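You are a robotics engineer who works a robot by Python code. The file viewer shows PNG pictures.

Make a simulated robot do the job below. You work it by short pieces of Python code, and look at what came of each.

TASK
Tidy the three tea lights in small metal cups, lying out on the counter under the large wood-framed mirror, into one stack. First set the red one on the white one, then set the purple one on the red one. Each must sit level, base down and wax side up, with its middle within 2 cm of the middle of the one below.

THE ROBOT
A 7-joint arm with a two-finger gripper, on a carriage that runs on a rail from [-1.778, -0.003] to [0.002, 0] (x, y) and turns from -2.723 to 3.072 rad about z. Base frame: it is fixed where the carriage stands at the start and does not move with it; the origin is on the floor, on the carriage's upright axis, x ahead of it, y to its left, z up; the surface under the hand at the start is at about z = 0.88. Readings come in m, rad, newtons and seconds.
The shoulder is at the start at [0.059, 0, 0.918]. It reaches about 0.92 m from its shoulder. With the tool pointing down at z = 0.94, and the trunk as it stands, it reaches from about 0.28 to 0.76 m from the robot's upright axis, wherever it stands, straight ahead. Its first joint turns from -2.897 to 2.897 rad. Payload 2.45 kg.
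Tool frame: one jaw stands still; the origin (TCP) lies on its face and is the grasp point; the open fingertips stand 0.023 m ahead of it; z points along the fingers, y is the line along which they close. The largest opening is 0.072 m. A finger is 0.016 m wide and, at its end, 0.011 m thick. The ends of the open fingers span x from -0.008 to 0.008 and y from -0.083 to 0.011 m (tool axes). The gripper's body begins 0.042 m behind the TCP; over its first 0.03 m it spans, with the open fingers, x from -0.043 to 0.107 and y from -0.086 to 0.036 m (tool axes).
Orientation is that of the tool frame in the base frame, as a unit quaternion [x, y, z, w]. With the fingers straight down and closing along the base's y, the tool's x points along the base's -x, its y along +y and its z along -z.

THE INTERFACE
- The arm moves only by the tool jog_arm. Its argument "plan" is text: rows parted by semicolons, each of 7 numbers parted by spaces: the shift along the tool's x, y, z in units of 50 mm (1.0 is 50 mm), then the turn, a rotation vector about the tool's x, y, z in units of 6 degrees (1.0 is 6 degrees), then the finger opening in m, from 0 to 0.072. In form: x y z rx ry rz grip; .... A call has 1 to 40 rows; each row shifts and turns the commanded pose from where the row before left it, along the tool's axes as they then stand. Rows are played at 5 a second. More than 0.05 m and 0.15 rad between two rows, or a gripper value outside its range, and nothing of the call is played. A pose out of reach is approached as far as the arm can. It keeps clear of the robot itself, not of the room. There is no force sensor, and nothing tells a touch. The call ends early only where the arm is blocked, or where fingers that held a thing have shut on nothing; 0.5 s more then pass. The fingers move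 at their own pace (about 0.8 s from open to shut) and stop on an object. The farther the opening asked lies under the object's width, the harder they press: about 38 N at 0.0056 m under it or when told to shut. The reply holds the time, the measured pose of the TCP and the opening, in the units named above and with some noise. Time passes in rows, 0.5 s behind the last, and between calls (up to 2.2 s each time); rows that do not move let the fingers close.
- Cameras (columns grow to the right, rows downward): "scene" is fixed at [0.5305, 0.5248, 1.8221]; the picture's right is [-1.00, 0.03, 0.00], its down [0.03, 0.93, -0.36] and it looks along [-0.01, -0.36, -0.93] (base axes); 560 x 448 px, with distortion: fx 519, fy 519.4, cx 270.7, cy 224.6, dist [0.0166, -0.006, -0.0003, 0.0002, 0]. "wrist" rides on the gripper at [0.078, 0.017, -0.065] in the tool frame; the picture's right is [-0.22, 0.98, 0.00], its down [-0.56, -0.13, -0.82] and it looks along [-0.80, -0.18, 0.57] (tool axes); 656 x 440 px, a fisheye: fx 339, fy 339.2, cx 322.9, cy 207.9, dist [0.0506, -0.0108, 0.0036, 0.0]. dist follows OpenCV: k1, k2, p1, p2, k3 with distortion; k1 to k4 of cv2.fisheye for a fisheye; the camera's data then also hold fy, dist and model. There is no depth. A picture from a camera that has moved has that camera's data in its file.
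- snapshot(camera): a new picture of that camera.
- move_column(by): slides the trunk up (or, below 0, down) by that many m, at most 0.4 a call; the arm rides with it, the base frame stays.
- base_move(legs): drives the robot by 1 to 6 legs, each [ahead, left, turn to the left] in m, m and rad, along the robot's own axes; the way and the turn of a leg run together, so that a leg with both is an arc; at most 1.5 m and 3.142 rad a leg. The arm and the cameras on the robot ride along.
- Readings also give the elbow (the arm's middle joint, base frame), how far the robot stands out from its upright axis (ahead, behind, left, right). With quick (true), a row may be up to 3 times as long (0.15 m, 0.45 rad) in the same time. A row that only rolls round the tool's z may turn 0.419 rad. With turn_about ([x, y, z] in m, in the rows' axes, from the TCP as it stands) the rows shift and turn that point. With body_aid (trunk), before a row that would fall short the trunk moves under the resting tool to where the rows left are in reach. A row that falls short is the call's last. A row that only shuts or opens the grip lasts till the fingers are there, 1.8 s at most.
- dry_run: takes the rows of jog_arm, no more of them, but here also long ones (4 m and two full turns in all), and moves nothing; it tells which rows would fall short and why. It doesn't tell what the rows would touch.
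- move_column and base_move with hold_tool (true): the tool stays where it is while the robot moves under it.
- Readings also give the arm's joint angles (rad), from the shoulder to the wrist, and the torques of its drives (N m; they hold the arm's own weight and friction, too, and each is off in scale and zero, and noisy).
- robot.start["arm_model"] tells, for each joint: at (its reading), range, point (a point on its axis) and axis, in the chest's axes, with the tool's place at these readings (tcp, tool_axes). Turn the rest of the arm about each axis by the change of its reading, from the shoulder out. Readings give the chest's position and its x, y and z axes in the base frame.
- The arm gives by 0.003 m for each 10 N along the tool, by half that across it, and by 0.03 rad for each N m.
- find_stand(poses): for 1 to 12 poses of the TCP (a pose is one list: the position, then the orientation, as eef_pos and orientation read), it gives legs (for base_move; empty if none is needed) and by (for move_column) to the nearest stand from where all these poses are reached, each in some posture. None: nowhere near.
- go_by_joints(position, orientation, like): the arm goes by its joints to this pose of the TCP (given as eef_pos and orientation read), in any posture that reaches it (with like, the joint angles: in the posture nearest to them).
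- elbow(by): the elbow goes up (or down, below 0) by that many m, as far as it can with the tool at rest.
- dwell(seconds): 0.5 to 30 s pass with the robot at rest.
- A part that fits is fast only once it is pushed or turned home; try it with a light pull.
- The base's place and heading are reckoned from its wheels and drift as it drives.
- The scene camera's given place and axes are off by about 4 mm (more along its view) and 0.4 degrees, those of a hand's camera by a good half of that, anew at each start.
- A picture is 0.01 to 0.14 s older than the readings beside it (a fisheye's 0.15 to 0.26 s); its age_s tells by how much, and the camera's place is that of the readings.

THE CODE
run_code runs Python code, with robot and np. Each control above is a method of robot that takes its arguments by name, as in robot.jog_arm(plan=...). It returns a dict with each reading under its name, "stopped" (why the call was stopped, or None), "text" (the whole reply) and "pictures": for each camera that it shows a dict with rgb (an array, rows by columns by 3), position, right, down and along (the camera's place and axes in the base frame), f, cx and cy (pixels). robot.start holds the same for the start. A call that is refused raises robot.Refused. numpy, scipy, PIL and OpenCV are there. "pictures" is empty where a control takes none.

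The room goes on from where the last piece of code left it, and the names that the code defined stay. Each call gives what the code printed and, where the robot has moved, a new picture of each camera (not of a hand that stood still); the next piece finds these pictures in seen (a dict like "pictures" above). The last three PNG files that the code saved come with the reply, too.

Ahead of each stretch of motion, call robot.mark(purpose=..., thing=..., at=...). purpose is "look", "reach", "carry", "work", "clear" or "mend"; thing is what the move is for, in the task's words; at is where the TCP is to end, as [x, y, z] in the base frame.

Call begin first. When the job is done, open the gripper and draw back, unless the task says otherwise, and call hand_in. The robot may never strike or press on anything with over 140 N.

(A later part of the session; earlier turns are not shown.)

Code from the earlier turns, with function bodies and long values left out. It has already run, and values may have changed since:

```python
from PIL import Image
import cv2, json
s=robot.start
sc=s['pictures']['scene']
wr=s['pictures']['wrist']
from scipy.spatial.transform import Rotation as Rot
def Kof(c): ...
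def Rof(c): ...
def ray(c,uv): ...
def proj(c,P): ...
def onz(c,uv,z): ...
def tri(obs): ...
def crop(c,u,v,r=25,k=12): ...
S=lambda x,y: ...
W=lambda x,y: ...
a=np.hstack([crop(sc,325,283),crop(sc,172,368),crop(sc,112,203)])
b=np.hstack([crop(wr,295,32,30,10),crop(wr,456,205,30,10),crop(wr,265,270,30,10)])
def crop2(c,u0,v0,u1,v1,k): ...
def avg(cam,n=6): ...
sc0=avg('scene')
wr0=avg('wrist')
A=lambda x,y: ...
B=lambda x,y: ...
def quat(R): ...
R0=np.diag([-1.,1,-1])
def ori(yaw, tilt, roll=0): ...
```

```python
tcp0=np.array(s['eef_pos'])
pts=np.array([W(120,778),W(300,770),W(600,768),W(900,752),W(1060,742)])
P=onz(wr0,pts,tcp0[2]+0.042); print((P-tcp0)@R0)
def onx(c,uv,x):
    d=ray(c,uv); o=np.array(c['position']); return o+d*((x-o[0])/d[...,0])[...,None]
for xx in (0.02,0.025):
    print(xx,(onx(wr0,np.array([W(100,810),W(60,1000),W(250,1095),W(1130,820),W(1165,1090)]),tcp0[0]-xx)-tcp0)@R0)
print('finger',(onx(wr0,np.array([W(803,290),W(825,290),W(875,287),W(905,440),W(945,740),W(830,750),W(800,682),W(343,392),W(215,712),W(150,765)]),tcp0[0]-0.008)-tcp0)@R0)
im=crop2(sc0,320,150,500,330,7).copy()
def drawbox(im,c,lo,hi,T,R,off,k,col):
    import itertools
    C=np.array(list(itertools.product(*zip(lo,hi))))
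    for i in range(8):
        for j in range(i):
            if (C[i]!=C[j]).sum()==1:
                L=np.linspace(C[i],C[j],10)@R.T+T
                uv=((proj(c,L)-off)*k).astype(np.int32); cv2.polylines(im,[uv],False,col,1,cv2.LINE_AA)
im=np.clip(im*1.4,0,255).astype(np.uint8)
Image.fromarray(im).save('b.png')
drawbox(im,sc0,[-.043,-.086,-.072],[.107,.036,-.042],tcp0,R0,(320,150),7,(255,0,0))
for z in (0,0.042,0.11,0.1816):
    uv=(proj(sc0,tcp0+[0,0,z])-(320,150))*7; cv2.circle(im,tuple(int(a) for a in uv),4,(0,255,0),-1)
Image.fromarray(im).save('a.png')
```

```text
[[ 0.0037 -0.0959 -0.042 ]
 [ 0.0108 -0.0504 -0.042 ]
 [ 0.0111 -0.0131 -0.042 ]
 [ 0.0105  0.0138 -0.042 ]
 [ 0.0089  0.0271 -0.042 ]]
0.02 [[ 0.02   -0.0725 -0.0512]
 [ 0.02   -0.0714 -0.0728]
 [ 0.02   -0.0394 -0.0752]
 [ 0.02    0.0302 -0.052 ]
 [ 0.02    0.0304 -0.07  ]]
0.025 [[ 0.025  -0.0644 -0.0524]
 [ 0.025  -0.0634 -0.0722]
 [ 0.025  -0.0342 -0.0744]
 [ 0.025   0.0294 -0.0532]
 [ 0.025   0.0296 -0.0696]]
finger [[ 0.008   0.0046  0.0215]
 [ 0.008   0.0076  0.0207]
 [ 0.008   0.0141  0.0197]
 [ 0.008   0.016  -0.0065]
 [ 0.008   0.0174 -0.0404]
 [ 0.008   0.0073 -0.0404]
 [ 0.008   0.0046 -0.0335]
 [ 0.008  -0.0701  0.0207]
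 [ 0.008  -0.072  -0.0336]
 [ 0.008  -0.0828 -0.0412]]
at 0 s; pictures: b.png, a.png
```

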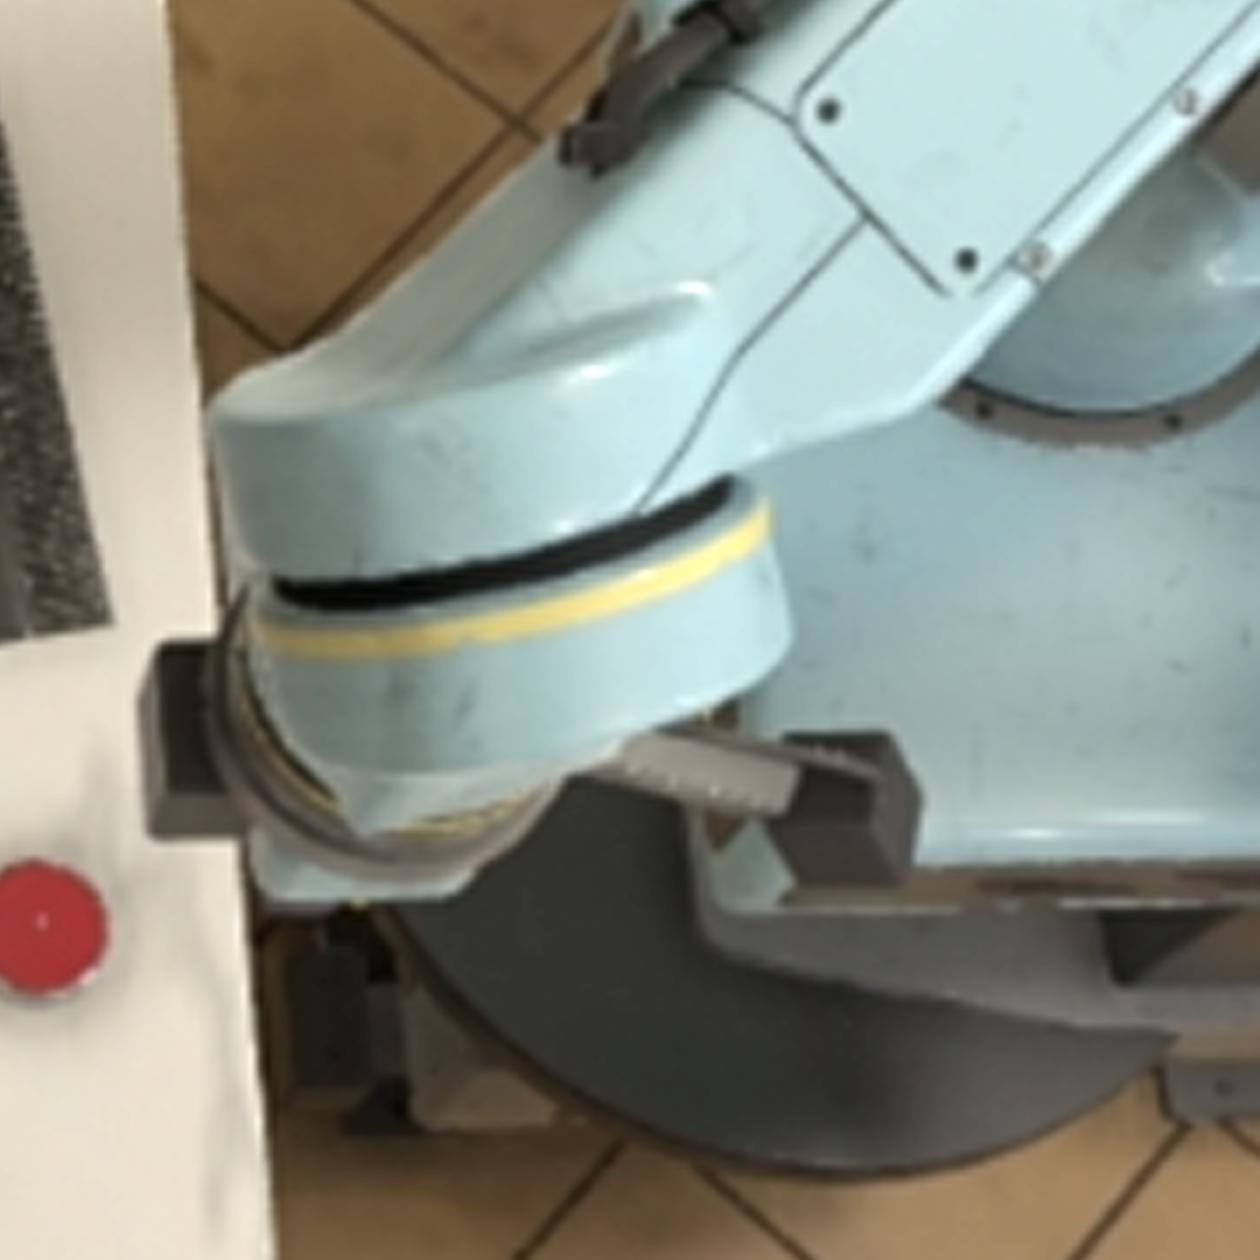

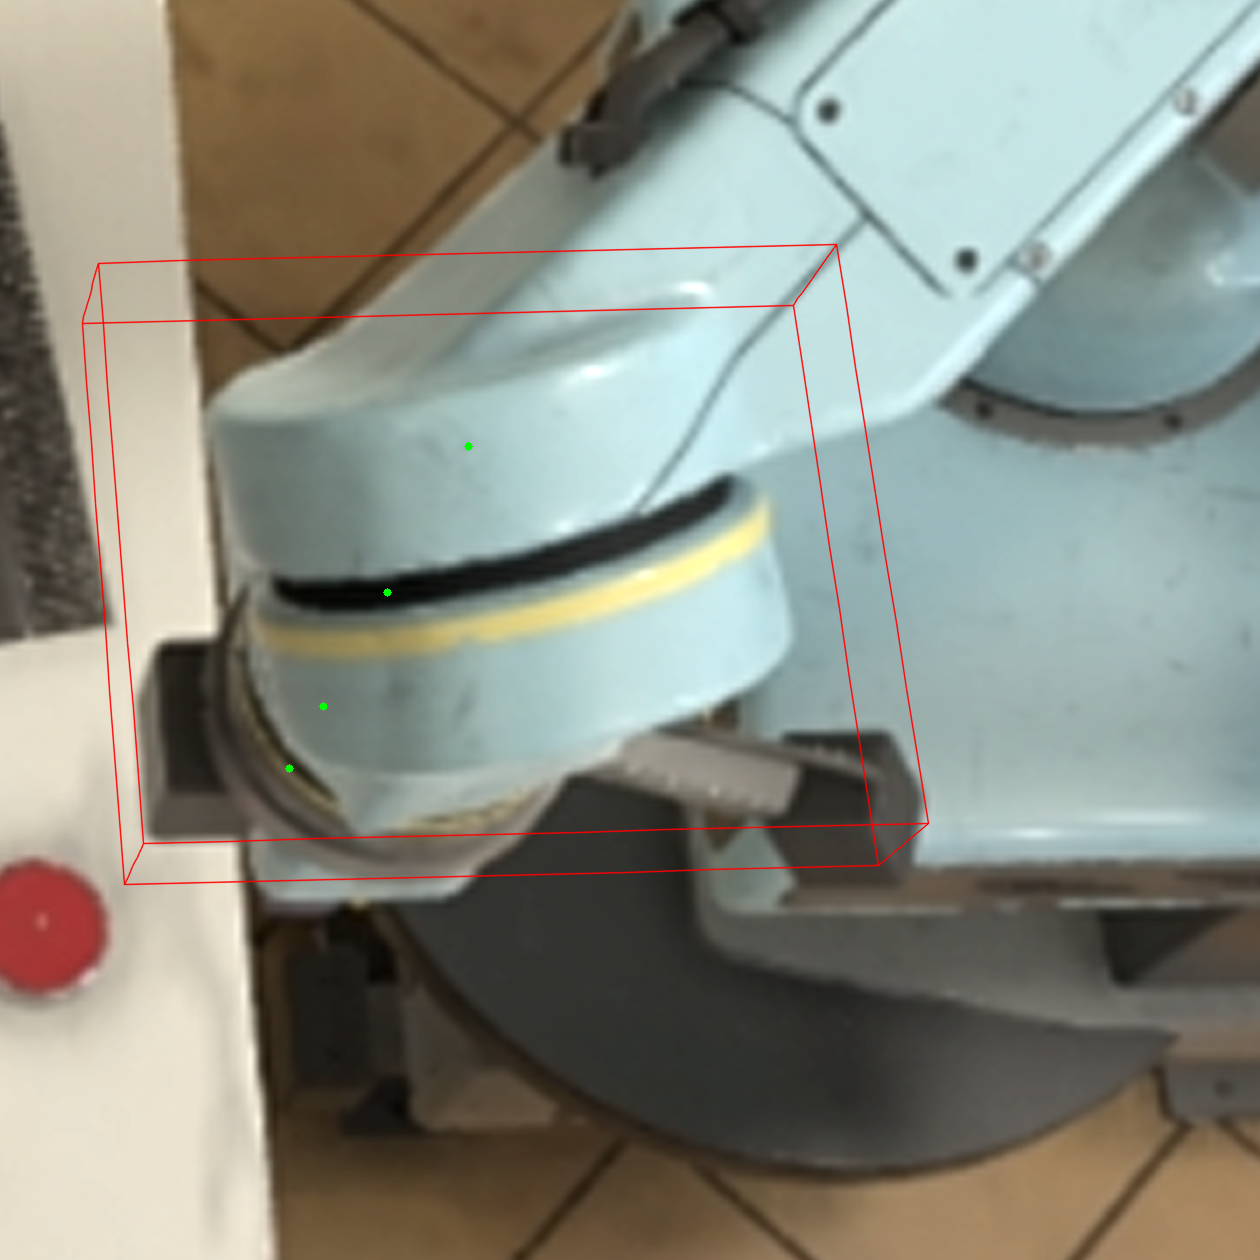

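```python
from scipy.optimize import least_squares
am=s['arm_model']; q0=np.array(am['at']); AX=np.array(am['axis']); AX/=np.linalg.norm(AX,axis=1)[:,None]; PT=np.array(am['point']); RG=np.array(am['range'])
TA=np.array(am['tool_axes']).T; u,_,vt=np.linalg.svd(TA); TA=u@vt
def rod(a,t):
    K=np.array([[0,-a[2],a[1]],[a[2],0,-a[0]],[-a[1],a[0],0]]); return np.eye(3)+np.sin(t)*K+(1-np.cos(t))*K@K
def fk(q,h=0.9185,full=False):
    R=np.eye(3);t=np.zeros(3);pts=[];axs=[]
    for i in range(7):
        pts.append(R@PT[i]+t+[0,0,h]);axs.append(R@AX[i])
        Ri=rod(AX[i],q[i]-q0[i]); t=t+R@(PT[i]-Ri@PT[i]); R=R@Ri
    p=R@np.array(am['tcp'])+t+[0,0,h]
    return (p,R@TA,np.array(pts),np.array(axs)) if full else (p,R@TA)
def ik(p,R,q3,seed,h):
    def f(x):
        q=np.r_[x[:2],q3,x[2:]];a,b=fk(q,h)
        return np.r_[a-p,0.2*Rot.from_matrix(b@R.T).as_rotvec()]
    r=least_squares(f,np.r_[seed[:2],seed[3:]],max_nfev=60)
    q=np.r_[r.x[:2],q3,r.x[2:]]; q=(q+np.pi)%(2*np.pi)-np.pi
    return q,np.linalg.norm(r.fun)
def grasp(cxy,zbase,R,gap=0.0,clear=0.0025,rad=0.0185):
    # the lowest fingertip corner near the cup's contact line
    c=min([np.array([sx*0.008,0,0.023]) for sx in(-1,1)],key=lambda v:(R@v)[2])
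    return np.array([cxy[0],cxy[1],zbase+clear])+R[:,1]*(rad+gap)-R@c
cases={'red':((0.424,0.276),0.88,[(0,30),(20,30),(-20,30)]),'white':((0.828,0.112),0.895,[(0,30),(10,30),(-10,30),(-20,30),(0,45),(-10,45),(10,45)]),'purple':((0.701,0.425),0.88,[(-30,45)])}
for h in (0.9185,1.08):
  for n,(c,z,L) in cases.items():
    for yaw,t in L:
        R=ori(yaw,t,180);p=grasp(c,z,R)
        for q3 in(-0.6,0,0.6):
            q,e=ik(p,R,q3,np.array([-.4,.8,0,1.0,-.4,1.0,-2.9]),h)
            print(h,n,yaw,t,q.round(2),round(e,4))
```

```text
0.9185 red 0 30 [-1.27  0.32 -0.6   2.22 -0.66  0.35 -1.98] 0.0
0.9185 red 0 30 [-0.76  0.27  0.    2.22 -1.1   0.5  -1.65] 0.0
0.9185 red 0 30 [-0.26  0.32  0.6   2.22 -1.36  0.69 -1.52] 0.0
0.9185 red 20 30 [-1.19  0.29 -0.6   2.26  0.07  0.16 -2.98] 0.0
0.9185 red 20 30 [-0.68  0.25  0.    2.26 -0.95  0.24 -2.04] 0.0
0.9185 red 20 30 [-0.17  0.29  0.6   2.26 -1.33  0.42 -1.78] 0.0
0.9185 red -20 30 [-1.32  0.37 -0.6   2.15 -0.71  0.6  -1.71] 0.0
0.9185 red -20 30 [-0.83  0.32  0.    2.15 -1.06  0.76 -1.46] 0.0
0.9185 red -20 30 [-0.34  0.37  0.6   2.15 -1.32  0.96 -1.35] 0.0
0.9185 white 0 30 [-0.35  1.02 -0.6   0.85  0.3   1.01  2.75] 0.0
0.9185 white 0 30 [-0.14  0.96  0.    0.85 -0.35  0.95  3.08] 0.0
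0.9185 white 0 30 [ 0.08  1.02  0.6   0.85 -1.03  1.06 -2.96] 0.0
0.9185 white 10 30 [-0.32  1.03 -0.6   0.83  0.41  1.06  2.5 ] 0.0
0.9185 white 10 30 [-0.11  0.97  0.    0.83 -0.21  0.96  2.81] 0.0
0.9185 white 10 30 [ 0.1   1.03  0.6   0.83 -0.9   1.03  3.07] 0.0
0.9185 white -10 30 [-0.38  1.02 -0.6   0.84  0.17  1.02  3.01] 0.0
0.9185 white -10 30 [-0.16  0.97  0.    0.84 -0.49  0.99 -2.96] 0.0
0.9185 white -10 30 [ 0.05  1.02  0.6   0.84 -1.15  1.13 -2.75] 0.0
0.9185 white -20 30 [-0.39  1.04 -0.6   0.8   0.03  1.07 -3.04] 0.0
0.9185 white -20 30 [-0.19  0.98  0.    0.8  -0.62  1.08 -2.75] 0.0
0.9185 white -20 30 [ 0.02  1.04  0.6   0.8  -1.26  1.24 -2.59] 0.0
0.9185 white 0 45 [-0.44  0.92 -0.6   1.19  0.67  0.48  2.64] 0.0
0.9185 white 0 45 [-0.15  0.85  0.    1.19 -0.42  0.39 -2.84] 0.0
0.9185 white 0 45 [ 0.15  0.92  0.6   1.19 -1.32  0.63 -2.39] 0.0
0.9185 white -10 45 [-0.47  0.92 -0.6   1.17  0.29  0.47 -3.14] 0.0
0.9185 white -10 45 [-0.19  0.85  0.    1.17 -0.76  0.51 -2.43] 0.0
0.9185 white -10 45 [ 0.1   0.92  0.6   1.17 -1.49  0.79 -2.19] 0.0
0.9185 white 10 45 [-0.4   0.92 -0.6   1.18  0.92  0.58  2.22] 0.0
0.9185 white 10 45 [-0.11  0.85  0.    1.18  0.05  0.38  2.86] 0.0
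0.9185 white 10 45 [ 0.18  0.92  0.6   1.18 -1.04  0.52 -2.73] 0.0
0.9185 purple -30 45 [-0.94  1.13 -0.6   0.73 -0.58  1.27 -2.16] 0.0
0.9185 purple -30 45 [-0.75  1.08  0.    0.73 -1.22  1.41 -2.  ] 0.0
0.9185 purple -30 45 [-0.57  1.13  0.6   0.73 -1.85  1.65 -1.99] 0.0
1.08 red 0 30 [-1.24  0.76 -0.6   2.31 -0.01 -0.23 -2.16] 0.0
1.08 red 0 30 [-0.76  0.66  0.    2.31  1.15 -0.48  2.97] 0.0
1.08 red 0 30 [-0.29  0.76  0.6   2.31 -2.18  0.9  -0.84] 0.0
1.08 red 20 30 [-1.16  0.75 -0.6   2.35 -0.35 -0.46 -2.09] 0.0
1.08 red 20 30 [-0.68  0.65  0.    2.35  0.55 -0.45  3.14] 0.0
1.08 red 20 30 [-0.19  0.75  0.6   2.35  1.1  -0.75  2.6 ] 0.0
1.08 red -20 30 [-1.3   0.78 -0.6   2.23 -1.17  0.1  -0.8 ] 0.0
1.08 red -20 30 [-0.83  0.68  0.    2.23 -1.7   0.56 -0.61] 0.0
1.08 red -20 30 [-0.36  0.78  0.6   2.23 -1.92  1.02 -0.76] 0.0
1.08 white 0 30 [-0.38  1.2  -0.6   1.    0.61  0.69  2.68] 0.0
1.08 white 0 30 [-0.14  1.13  0.    1.   -0.29  0.58 -3.04] 0.0
1.08 white 0 30 [ 0.1   1.2   0.6   1.   -1.2   0.77 -2.65] 0.0
1.08 white 10 30 [-0.35  1.21 -0.6   0.98  0.74  0.75  2.37] 0.0
1.08 white 10 30 [-0.11  1.14  0.    0.98 -0.09  0.58  2.88] 0.0
1.08 white 10 30 [ 0.13  1.21  0.6   0.98 -1.03  0.71 -2.93] 0.0
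1.08 white -10 30 [-0.4   1.2  -0.6   0.99  0.43  0.68  3.  ] 0.0
1.08 white -10 30 [-0.16  1.13  0.    0.99 -0.49  0.63 -2.72] 0.0
1.08 white -10 30 [ 0.08  1.2   0.6   0.99 -1.32  0.85 -2.42] 0.0
1.08 white -20 30 [-0.42  1.22 -0.6   0.96  0.24  0.72 -2.96] 0.0
1.08 white -20 30 [-0.19  1.15  0.    0.96 -0.64  0.72 -2.48] 0.0
1.08 white -20 30 [ 0.05  1.22  0.6   0.96 -1.41  0.97 -2.25] 0.0
1.08 white 0 45 [-0.45  1.15 -0.6   1.26 -1.5  -0.3  -0.98] 0.0
1.08 white 0 45 [-0.15  1.07  0.    1.26 -1.28  0.13 -1.82] 0.0
1.08 white 0 45 [ 0.15  1.15  0.6   1.26  1.52 -0.53  1.58] 0.0
1.08 white -10 45 [-0.48  1.16 -0.6   1.24 -2.13 -0.19 -0.26] 0.0
1.08 white -10 45 [-0.19  1.07  0.    1.24  1.92 -0.3   1.63] 0.0
1.08 white -10 45 [ 0.11  1.16  0.6   1.24  1.57 -0.71  1.77] 0.0
1.08 white 10 45 [-0.41  1.16 -0.6   1.25 -1.31 -0.46 -1.22] 0.0
1.08 white 10 45 [-0.11  1.07  0.    1.25 -2.23 -0.07 -0.92] 0.0
1.08 white 10 45 [ 0.19  1.16  0.6   1.25  1.6  -0.36  1.27] 0.0
1.08 purple -30 45 [-0.95  1.34 -0.6   0.81 -3.11 -1.02  1.79] 0.0
1.08 purple -30 45 [-0.75  1.28  0.    0.81 -1.25  1.19 -1.69] 0.0
1.08 purple -30 45 [-0.55  1.34  0.6   0.81 -1.92  1.48 -1.7 ] 0.0
at 0 s; pictures: none, as the robot has not moved
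```

```python
for i in range(3):
    r=robot.snapshot(camera='wrist'); print(r['text'], list(r.keys()))
print('red sc',onz(sc,S(978,848),0.895),'wr',onz(wr,W(738,87),0.895))
print('pur sc',onz(sc,S(517,1105),0.895),'wr',onz(wr,W(1142,521),0.895))
def rows_from(poses,p,R):
    out=[]
    for p2,R2,g in poses:
        d=R.T@(p2-p)/0.05; w=np.degrees(Rot.from_matrix(R.T@R2).as_rotvec())/6
        out.append(' '.join('%.5f'%x for x in (*d,*w,g))); p,R=p2,R2
    return '; '.join(out)
Z=np.array([0,0,1.])
Rr=ori(10,30); pr=grasp((0.424,0.27),0.88,Rr)
Rw=ori(8,30); pw=grasp((0.828,0.105),0.895,Rw)
Rp=ori(-30,45,180); pp=grasp((0.701,0.42),0.88,Rp)
Rw2=ori(-4,45,180); pw2=grasp((0.828,0.105),0.91,Rw2)
seq=[(pr+.06*Z,Rr,.055),(pr,Rr,.055),(pr+[0,-.03,.09],Rr,.055),(pw+[-.1,0,.1],Rw,.055),(pw+.05*Z,Rw,.055),(pw,Rw,.055),(pw+[-.03,0,.1],Rw,.055),
 (np.array([.72,.25,1.1]),ori(-10,38,-90),.055),(pp+.13*Z,Rp,.055),(pp,Rp,.055),(pp+.14*Z,Rp,.055),(pw2+[-.03,0,.11],Rw2,.055),(pw2,Rw2,.055)]
r=robot.dry_run(plan=rows_from(seq,tcp0,R0)); print(r)
```

```text
taken ['stopped', 'text', 'taken', 'pictures']
taken ['stopped', 'text', 'taken', 'pictures']
taken ['stopped', 'text', 'taken', 'pictures']
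red sc [0.4232 0.2861 0.895 ] wr [0.4255 0.2735 0.895 ]
pur sc [0.6985 0.4305 0.895 ] wr [0.6991 0.4195 0.895 ]
{'stopped': None, 'text': 'would fall short: row 9, 11 (row 9: the arm is stretched; short by 0.019 m and 0.14 rad; another posture of the arm reaches the last pose; with body_aid the robot looks for a place from which the rows are in reach)', 'would fall short': 'row 9, 11 (row 9: the arm is stretched; short by 0.019 m and 0.14 rad; another posture of the arm reaches the last pose; with body_aid the robot looks for a place from which the rows are in reach)', 'pictures': {}}
at 0 s; pictures: scene, wrist
```

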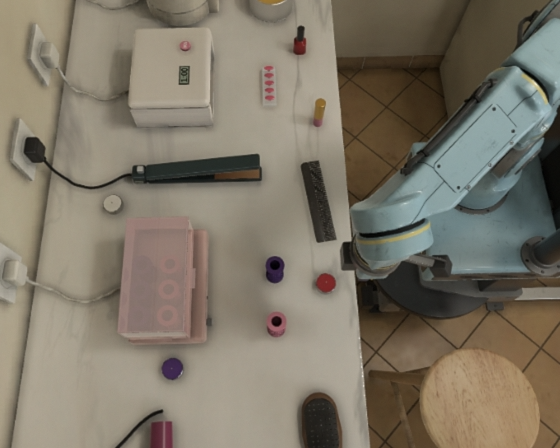

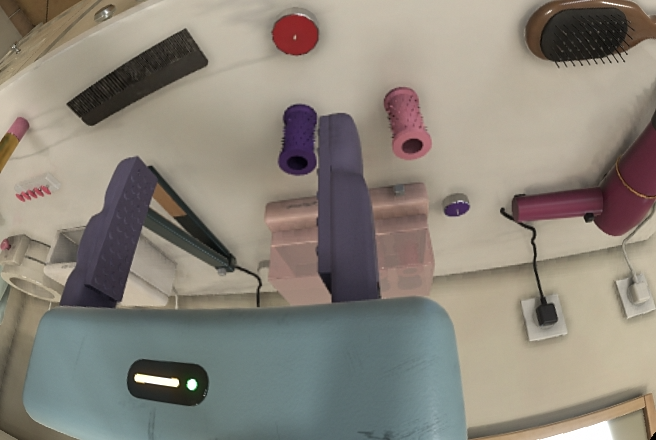

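```python
seq=[(pr+.06*Z,Rr,.055),(pr,Rr,.055),(pr+[0,-.03,.09],Rr,.055),(pw+[-.1,0,.1],Rw,.055),(pw+.05*Z,Rw,.055),(pw,Rw,.055),(pw+[-.03,0,.1],Rw,.055),
 (np.array([.70,.25,1.1]),ori(-5,38,-90),.055),(pp+[-.04,0,.13],ori(-20,45,180),.055),(pp+[-.015,.005,.05],Rp,.055),(pp,Rp,.055),(pp+[-.015,.005,.05],Rp,.055),(pp+[-.04,0,.14],ori(-20,45,180),.055),(pw2+[-.06,0.05,.12],Rw2,.055),(pw2+[-.0,0,.05],Rw2,.055),(pw2,Rw2,.055)]
r=robot.dry_run(plan=rows_from(seq,tcp0,R0)); print(r['text'])
```

```text
every row is in reach
at 0 s; pictures: scene, wrist
```

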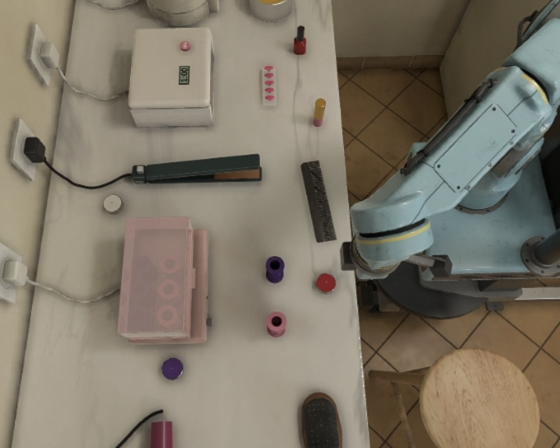

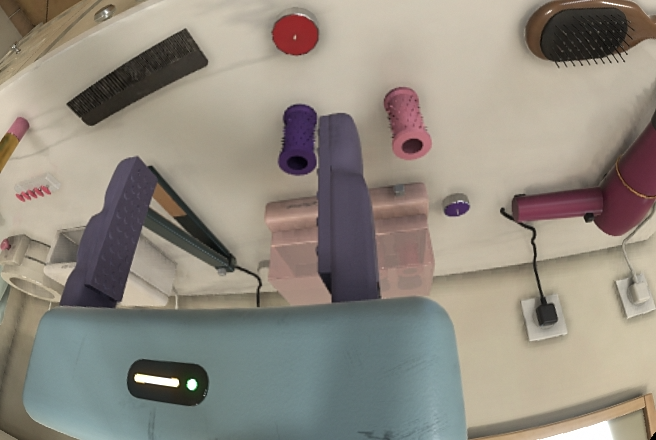

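```python
from scipy.interpolate import PchipInterpolator
cur={'p':np.array([0.3893,0.3005,1.0797]),'R':R0.copy(),'g':0.072,'e':np.array([0.,0,0])}
def path(wps,v=0.035,w=0.12,endslow=1.0):
    # wps: (pos,(yaw,tilt,roll),grip); smooth curve with eased ends
    X=np.array([np.r_[cur['p'],cur['e'],cur['g']]]+[np.r_[p,e,g] for p,e,g in wps])
    def cost(X):
        Rs=[ori(*x[3:6]) for x in X]
        a=np.array([Rot.from_matrix(Rs[i].T@Rs[i+1]).magnitude() for i in range(len(X)-1)])
        return np.maximum(np.linalg.norm(np.diff(X[:,:3],axis=0),axis=1)/v,a/w)+1e-9
    t=np.r_[0,np.cumsum(cost(X))]; f=PchipInterpolator(t,X)
    tt=np.linspace(0,t[-1],300); c=np.r_[0,np.cumsum(cost(f(tt)))]; L=c[-1]
    ss=np.linspace(0,L,2001); m=(ss[1:]+ss[:-1])/2
    sp=np.minimum(1,np.minimum(np.sqrt(2*0.4*m),np.sqrt(2*0.4/endslow*(L-m))))
    T=np.r_[0,np.cumsum(np.diff(ss)/sp)]; n=int(np.ceil(T[-1]))
    Y=f(np.interp(np.interp(np.linspace(0,T[-1],n+1)[1:],T,ss),c,tt))
    return Y
def plan_of(Y): return rows_from([(y[:3],ori(*y[3:6]),min(0.072,max(0,y[6]))) for y in Y],cur['p'],cur['R'])
log=[]
def play(Y):
    r=robot.jog_arm(plan=plan_of(Y)); y=Y[-1]
    cur.update(p=y[:3].copy(),e=y[3:6].copy(),R=ori(*y[3:6]),g=y[6])
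    print(r['text']); print('cmd',cur['p'],'err',np.array(r['eef_pos'])-cur['p'],'rot err',Rot.from_matrix(Rot.from_quat(r['orientation']).as_matrix()@cur['R'].T).as_rotvec())
    log.append((dict(cur),r)); return r
er=(10,30,0)
pre=grasp((0.425,0.270),0.88,ori(*er),gap=0.006)+[-0.015,-0.002,0.035]
Y=path([(pre,er,0.056)]); print(len(Y),robot.dry_run(plan=plan_of(Y))['text'])
robot.mark(purpose='reach',thing='red tea light',at=grasp((0.425,0.270),0.88,ori(*er)).tolist())
r=play(Y)
wr1=avg('wrist');sc1=avg('scene')
print({k:v for k,v in wr1.items() if k!='rgb'})
Image.fromarray(crop2(wr1,0,0,656,440,2.5)).save('a.png')
```

```text
8 every row is in reach
time_s: 2.0
eef_pos: [0.4007, 0.2938, 0.9405]
orientation: [-0.086, 0.962, 0.022, 0.257]
opening: 0.0568
joint angles: [-0.92, 0.216, -0.098, 2.164, -0.857, 0.506, 1.136]
joint torques: [1.67, -11.28, -0.06, -5.28, -0.35, -0.11, -0.18]
elbow: [0.1401, 0.0944, 1.3052]
joints allow a turn about the tool's z of: [3.491, -4.363]
trunk travel left (down, up): [-0.401, 0.189]
robot x, y, heading: [-0.0044, 0.0002, 0.001]
stands out: [0.431, 1.988, 0.331, 0.219]
chest position: [0.0001, -0.001, 0.9185]
chest axes: [[1.0, 0.0, 0.0], [0.0, 1.0, 0.0], [0.0, 0.0, 1.0]]
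cmd [0.4012 0.2913 0.9414] err [-0.0005  0.0025 -0.0009] rot err [-0.0021  0.0013  0.0033]
{'position': array([0.2992, 0.2942, 0.9614]), 'right': array([0.0128, 0.9942, 0.1073]), 'down': array([ 0.0992, -0.108 ,  0.9892]), 'along': array([ 0.995, -0.002, -0.1  ]), 'f': 339.0, 'cx': 322.9, 'cy': 207.9, 'fy': 339.2, 'dist': array([ 0.0506, -0.0108,  0.0036,  0.    ]), 'model': 'fisheye', 'age_s': 0.178}
at 2 s; pictures: scene, wrist, a.png
```

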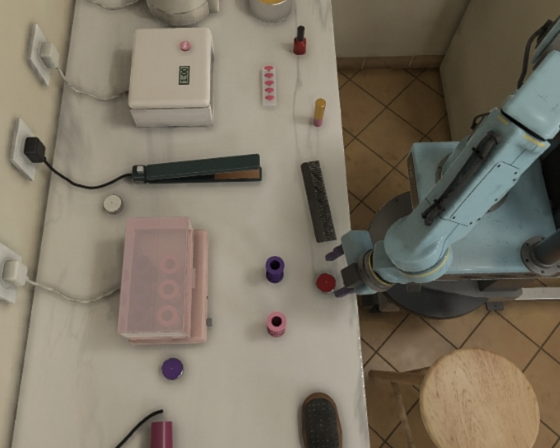

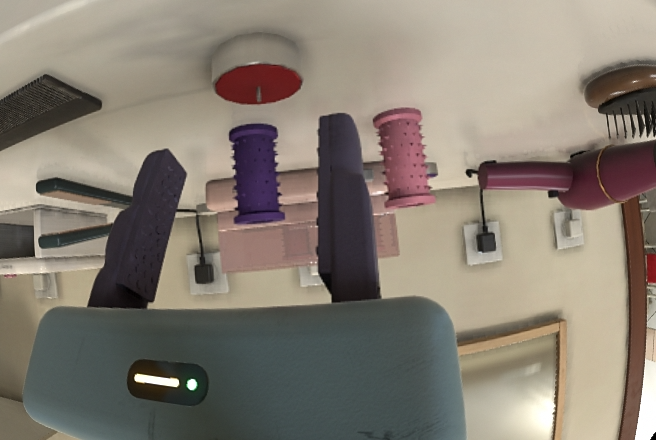

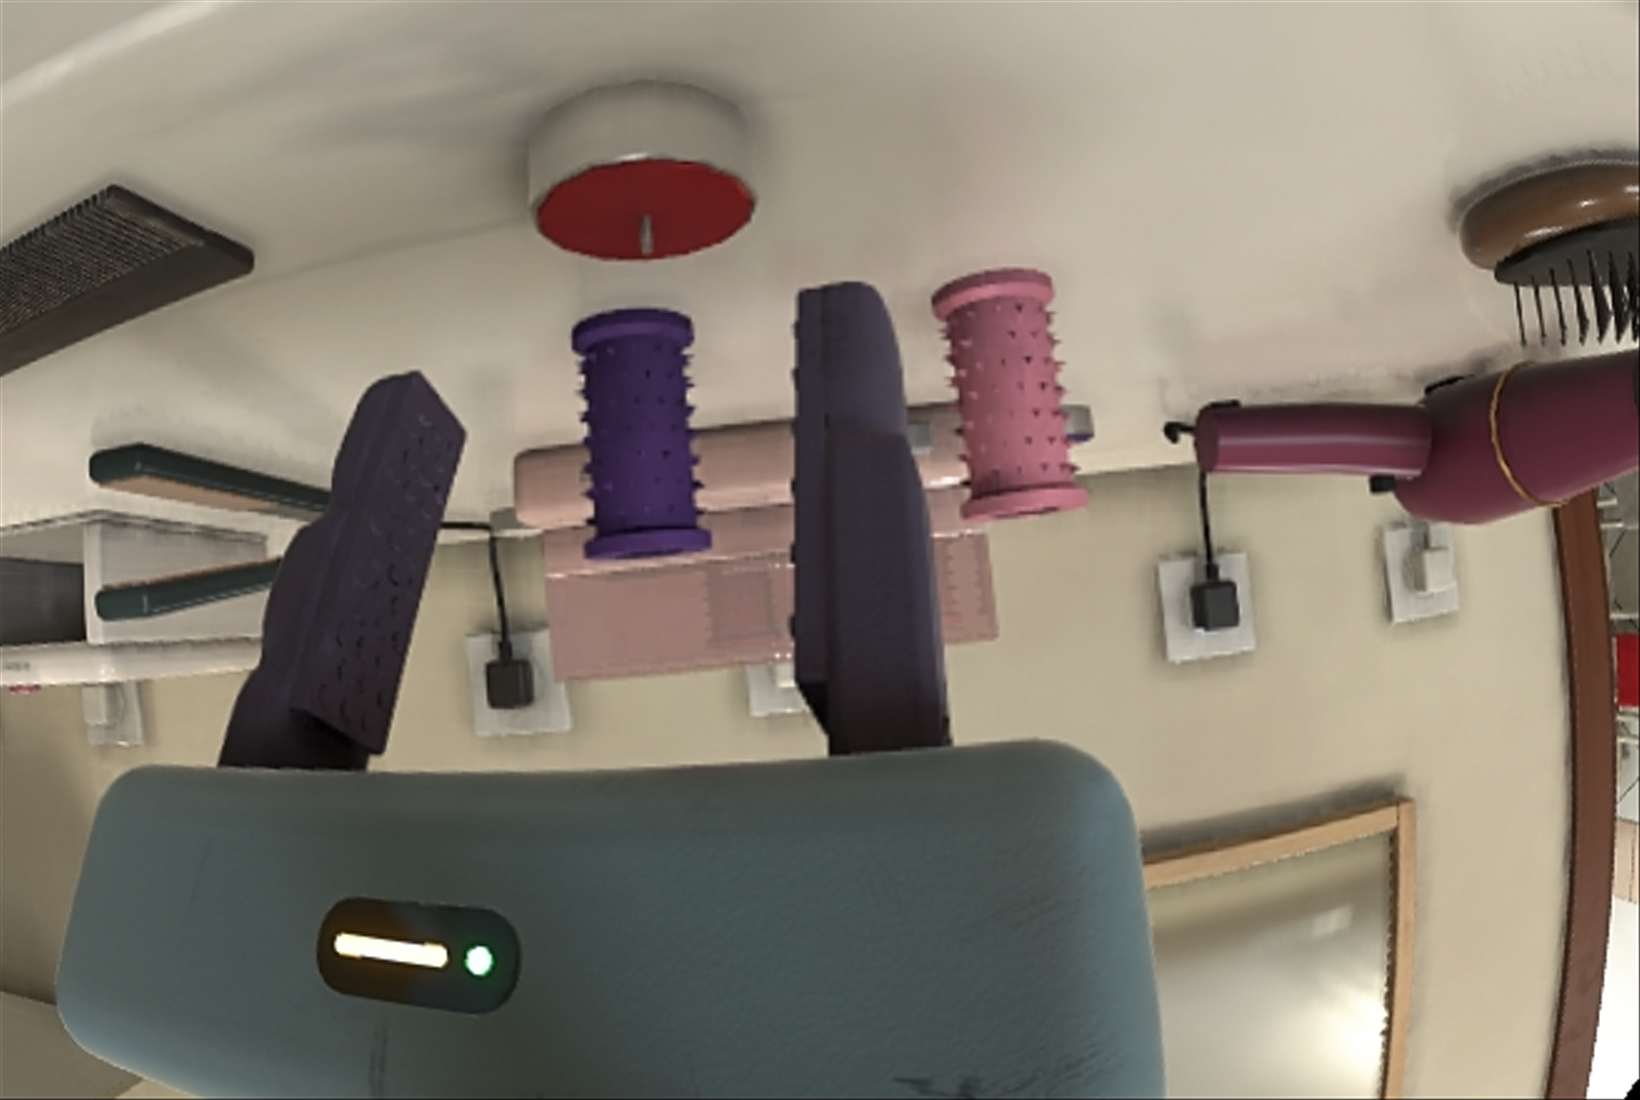

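```python
from scipy.ndimage import map_coordinates, gaussian_filter
Rm=Rot.from_quat(r['orientation']).as_matrix()
print((wr1['position']-r['eef_pos'])@Rm, fk(np.array(r['joint angles']))[0])
print(Rm.T@Rof(wr1)); print(R0.T@Rof(wr0))
def edgepts(c,uv,rmax,score,n=48):
    im=score(c['rgb'].astype(float)); out=[]
    for a in np.linspace(0,2*np.pi,n,endpoint=False):
        rr=np.arange(0,rmax,0.1); v=map_coordinates(im,[uv[1]+rr*np.sin(a),uv[0]+rr*np.cos(a)],order=1)
        hi=np.percentile(v,85); lo=np.median(v[-20:]); th=(hi+lo)/2
        i=np.where(v>th)[0][-1]; out.append([uv[0]+rr[i]*np.cos(a),uv[1]+rr[i]*np.sin(a)])
    return np.array(out)
red=lambda I:I[...,0]-I[...,1]
e0=edgepts(wr0,(295,35),32,red); e1=edgepts(wr1,(258,83),55,red); es=edgepts(sc0,(325.5,282.3),16,red)
def fitdisc(obs,x0):
    def f(x): return np.concatenate([np.linalg.norm(onz(c,e,x[2])[:,:2]-x[:2],axis=1)-x[3] for c,e in obs])
    o=least_squares(f,x0,loss='soft_l1',f_scale=0.0005); return o.x,o.fun.std()
x,sd=fitdisc([(wr0,e0),(wr1,e1)],[.425,.273,.895,.018]); print(x,sd)
def circ(c,z,rad): 
    a=np.linspace(0,2*np.pi,60); return np.c_[c[0]+rad*np.cos(a),c[1]+rad*np.sin(a),np.full(60,z)]
def dl(im,c,P,off,k,col=(0,255,0)):
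    cv2.polylines(im,[((proj(c,P)-off)*k*16).astype(np.int32)],False,col,1,cv2.LINE_AA,4)
im=crop2(wr1,190,10,380,140,8).copy()
for z in(x[2],x[2]-0.015): dl(im,wr1,circ(x,z,0.019),(190,10),8)
Image.fromarray(im).save('a.png')
im=np.clip(crop2(wr1,80,100,400,320,5)*1.7,0,255).astype(np.uint8)
Image.fromarray(im).save('b.png')
Image.fromarray(np.clip(crop2(sc1,305,215,425,315,10)*1.4,0,255).astype(np.uint8)).save('c.png')
```

```text
[ 0.0761  0.0183 -0.0679] [0.4013 0.2942 0.9414]
[[-0.2177 -0.5611 -0.7986]
 [ 0.976  -0.1257 -0.1778]
 [-0.0006 -0.8181  0.575 ]]
[[-0.2166 -0.5605 -0.7993]
 [ 0.9763 -0.1237 -0.1778]
 [ 0.0008 -0.8189  0.574 ]]
[0.4254 0.2733 0.8961 0.0176] 0.0041328792653453185
at 2 s; pictures: a.png, b.png, c.png
```

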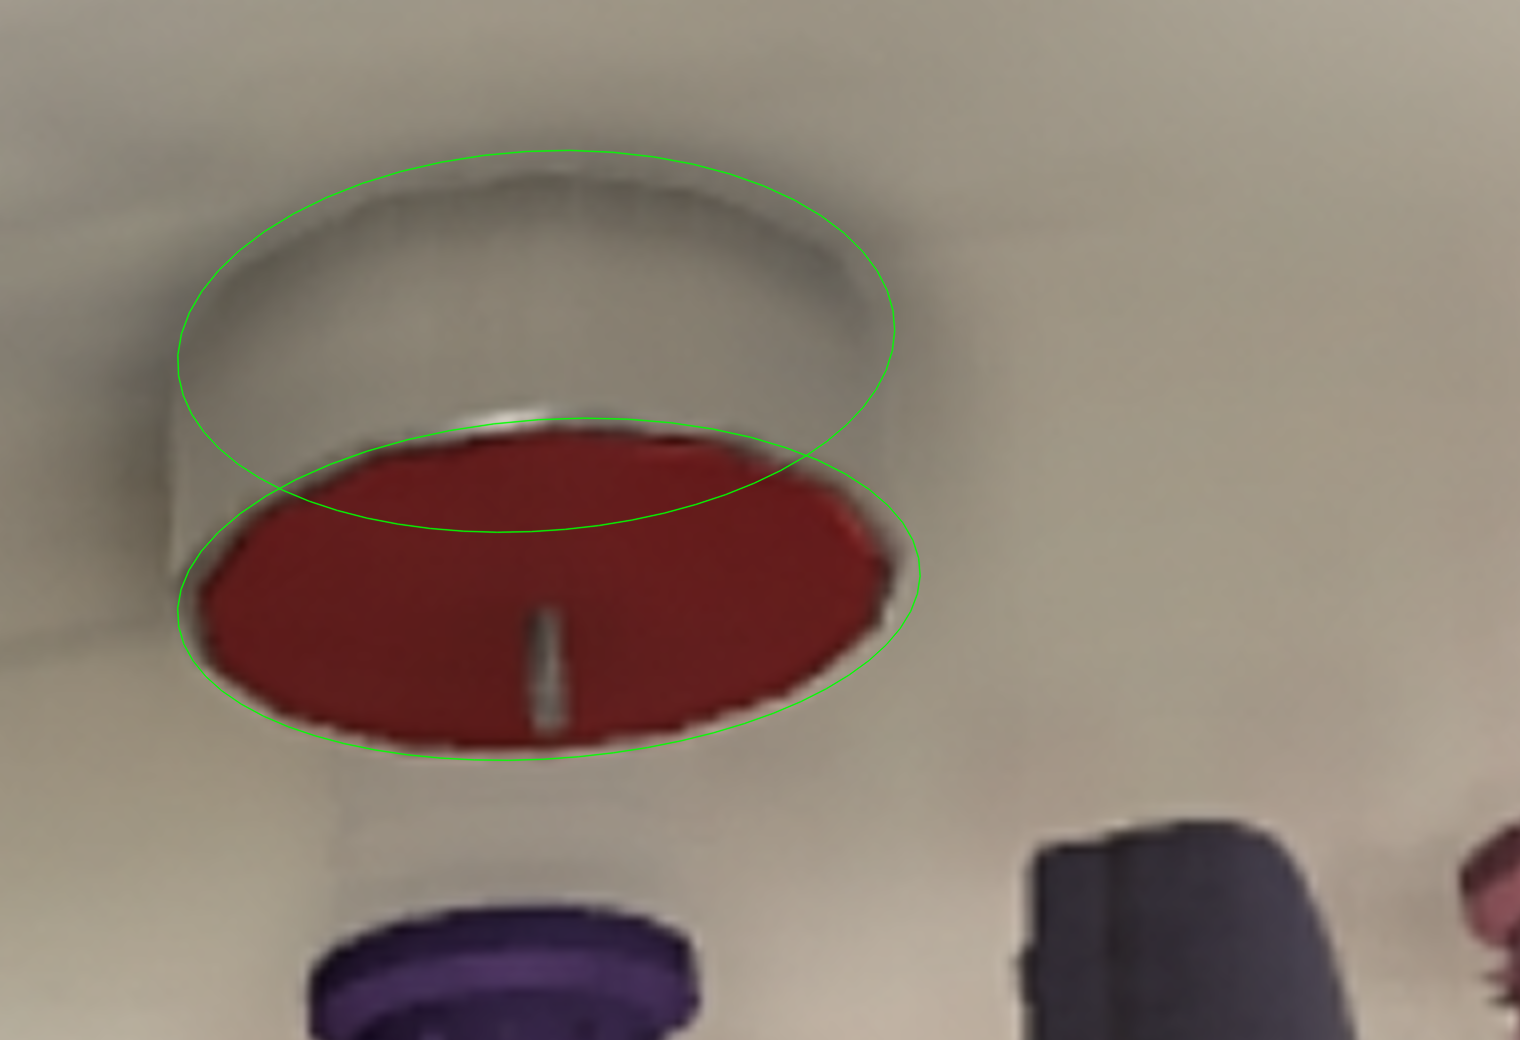

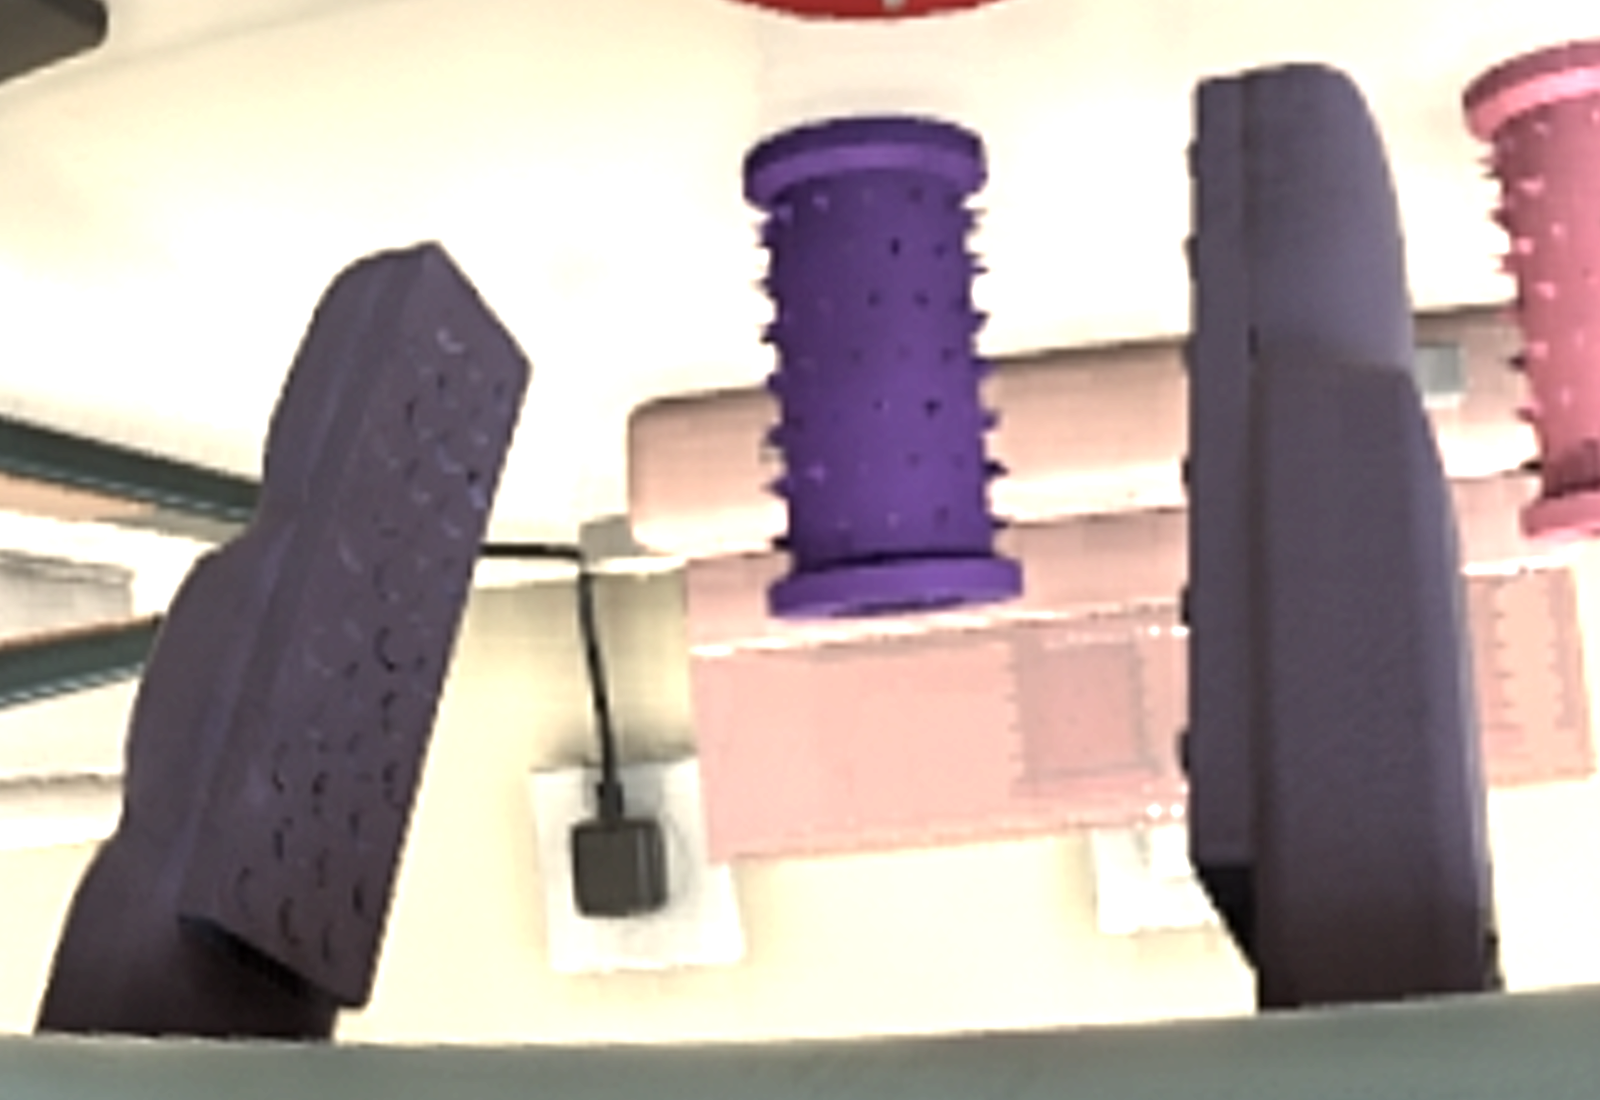

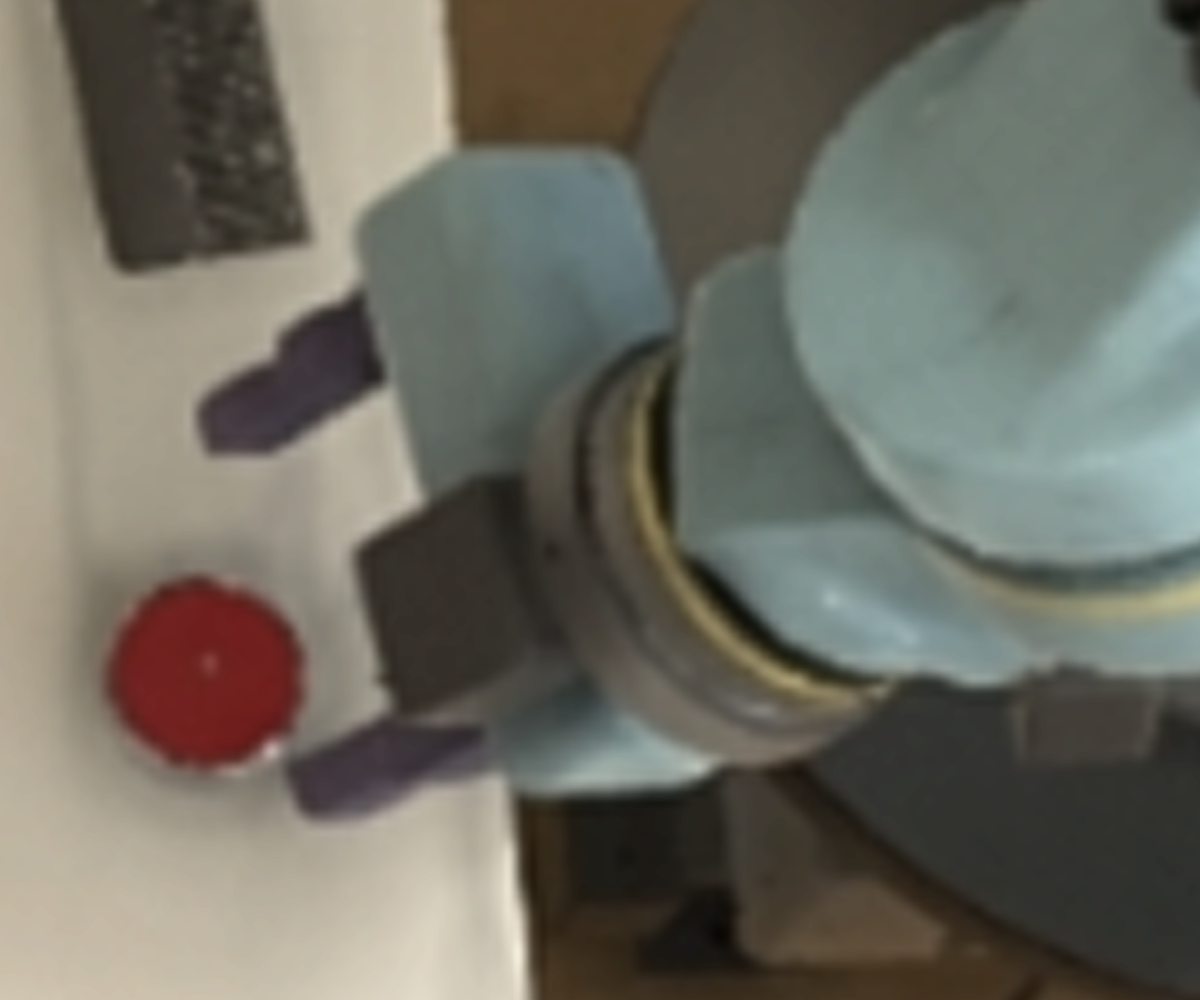

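```python
Rc=Rot.from_matrix([Rm.T@Rof(wr1),R0.T@Rof(wr0)]).mean().as_matrix()
def toolcam(p,R):
    c=dict(wr0); c.update(position=np.array(p),right=R[:,0],down=R[:,1],along=R[:,2]); return c
Bb=lambda x,y:(80+x/5,100+y/5)
uvs=np.array([Bb(435,242),Bb(532,368),Bb(180,915),Bb(367,1008),W(343,392),W(395,452),W(215,712),W(302,753),Bb(1198,80),Bb(1195,862)])
def f(x):
    zb,g1,hw=x[3:6]
    P=[[hw,-g1,.023],[-hw,-g1,.023],[hw,-g1,zb],[-hw,-g1,zb],[hw,-.072,.023],[-hw,-.072,.023],[hw,-.072,zb],[-hw,-.072,zb],[hw,0,.023],[hw,0,zb]]
    c=toolcam(x[:3],Rot.from_rotvec(x[6:9]).as_matrix()@Rc)
    return np.r_[(proj(c,np.array(P))-uvs).ravel()/0.5,x[6:9]/0.004,(hw-.008)/.0003,(g1-.0563)/.0005]
o=least_squares(f,[.077,.017,-.065,-.033,.056,.008,0,0,0]); print(o.x,o.fun)
camT=o.x[:3]; RcT=Rot.from_rotvec(o.x[6:9]).as_matrix()@Rc
def tcp_from(c):
    R=Rof(c)@RcT.T; return c['position']-R@camT,R
print(tcp_from(wr0)[0],tcp_from(wr1)[0],cur['p'])
C=lambda x,y:(190+x/8,10+y/8)
print('wick base',tri([(wr1,C(546,610)),(wr0,(295-30+297/10,32-30+328/10))]))
# bottom edge height
d=ray(wr1,C(555,175)); o_=wr1['position']; t=(np.linalg.norm(x[:2]-o_[:2])-0.0185)/np.linalg.norm(d[:2]); print('base z',o_+d*t)
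print('box corner',tri([(wr1,Bb(708,862)),(wr0,B(287,718))]),tri([(wr1,Bb(1590,772)),(wr0,B(1285,622))]))
print('comb corner',tri([(wr1,W(252,258)),(wr0,W(518,152))]))
```

```text
[ 0.0737  0.0161 -0.0598 -0.0292  0.0575  0.0078  0.0061  0.0031  0.0029] [-2.5719 -1.2628  0.384   2.4593  6.2566 -0.4237 -3.284   2.3668 -1.9904 -2.3443 -0.0509  0.1208  2.2725 -2.524  -1.8057  2.8797  2.1403 -0.7765
 -1.7662 -0.4293  1.5236  0.7713  0.7229 -0.7147  2.3155]
[0.385  0.3058 1.0858] [0.3943 0.2955 0.9465] [0.4012 0.2913 0.9414]
wick base (array([0.4251, 0.2733, 0.8963]), [0.0002, 0.0002])
base z [0.4073 0.2775 0.8823]
box corner (array([0.6704, 0.1725, 0.9841]), [0.0, 0.0]) (array([0.6708, 0.3708, 0.9843]), [0.0004, 0.0004])
comb corner (array([0.4333, 0.1902, 0.8843]), [0.0002, 0.0002])
at 2 s; pictures: none, as the robot has not moved
```

```python
D=lambda x,y:(305+x/10,215+y/10)
ties=[(x[:3].copy(),es.mean(0)),
 (tri([(wr1,Bb(708,862)),(wr0,B(287,718))])[0],A(770,398)),
 (tri([(wr1,Bb(1590,772)),(wr0,B(1285,622))])[0],A(745,1092)),
 (tri([(wr1,W(252,258)),(wr0,W(518,152))])[0],D(120,266)),
 (tri([(wr1,Bb(897,603)),(wr0,W(743,406))])[0],S(825,795)),
 (tri([(wr1,W(1025,510)),(wr0,W(1030,364))])[0],S(829,964)),
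 (onz(wr0,W(1142,521),0.8961),S(517,1105))]
for t in ties: print(t[0],proj(sc0,t[0])-t[1])
def adj(c,v):
    c=dict(c);R=Rot.from_rotvec(v[3:]).as_matrix()@Rof(c); c.update(position=c['position']+v[:3],right=R[:,0],down=R[:,1],along=R[:,2]); return c
def f(v):
    c=adj(sc0,v); return np.r_[np.concatenate([proj(c,P)-uv for P,uv in ties])/0.5,v[:3]/[.005,.005,.008],v[3:]/0.008]
o=least_squares(f,np.zeros(6)); vs=o.x; print(vs,o.fun)
s1=adj(sc1,vs)
print('moving far tip',tri([(s1,D(207,447)),(wr1,Bb(532,368))]))
print('moving near tip',tri([(s1,D(275,452)),(wr1,Bb(435,242))]))
im=np.clip(crop2(sc1,305,215,425,315,10)*1.4,0,255).astype(np.uint8).copy()
for T,col in((tcp_from(wr1)[0],(0,255,0)),(wr1['position']-Rm@[.078,.0165,-.065],(255,255,0))):
    print(T,T+Rm@[-.008,-.0565,.023],T+Rm@[.008,-.0565,.023])
    drawbox(im,s1,[-.008,0,0],[.008,.011,.023],T,Rm,(305,215),10,col)
    drawbox(im,s1,[-.008,-.0675,0],[.008,-.0565,.023],T,Rm,(305,215),10,col)
drawbox(im,s1,[-.022,-.072,-.085],[.022,.032,-.042],T,Rm,(305,215),10,(255,0,0))
Image.fromarray(im).save('c.png')
```

```text
[0.4254 0.2733 0.8961] [-1.4496 -6.9561]
[0.6704 0.1725 0.9841] [-3.1611 -6.5432]
[0.6708 0.3708 0.9843] [-3.215 -8.395]
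[0.4333 0.1902 0.8843] [-0.4292 -6.4018]
[0.5197 0.2514 0.943 ] [-2.0705 -6.8966]
[0.5198 0.3516 0.9427] [-1.7778 -6.7916]
[0.6974 0.419  0.8961] [ 0.8248 -6.9067]
[ 0.01   -0.0064  0.003  -0.0059  0.0086  0.0018] [-0.0826  0.212  -2.275   0.2116 -2.7117 -2.4909  1.8601  0.9939 -0.6404  0.2041 -0.1146  0.8381  3.9647  0.1188  1.9905 -1.2733  0.3724 -0.7319
  1.0805  0.2207]
moving far tip (array([0.4265, 0.2402, 0.9289]), [0.0005, 0.0005])
moving near tip (array([0.4131, 0.2386, 0.9215]), [0.0, 0.0])
[0.3943 0.2955 0.9465] [0.4224 0.2431 0.9306] [0.4088 0.2406 0.9226]
[0.4006 0.2956 0.944 ] [0.4287 0.2432 0.9281] [0.415  0.2408 0.9202]
at 2 s; pictures: c.png
```

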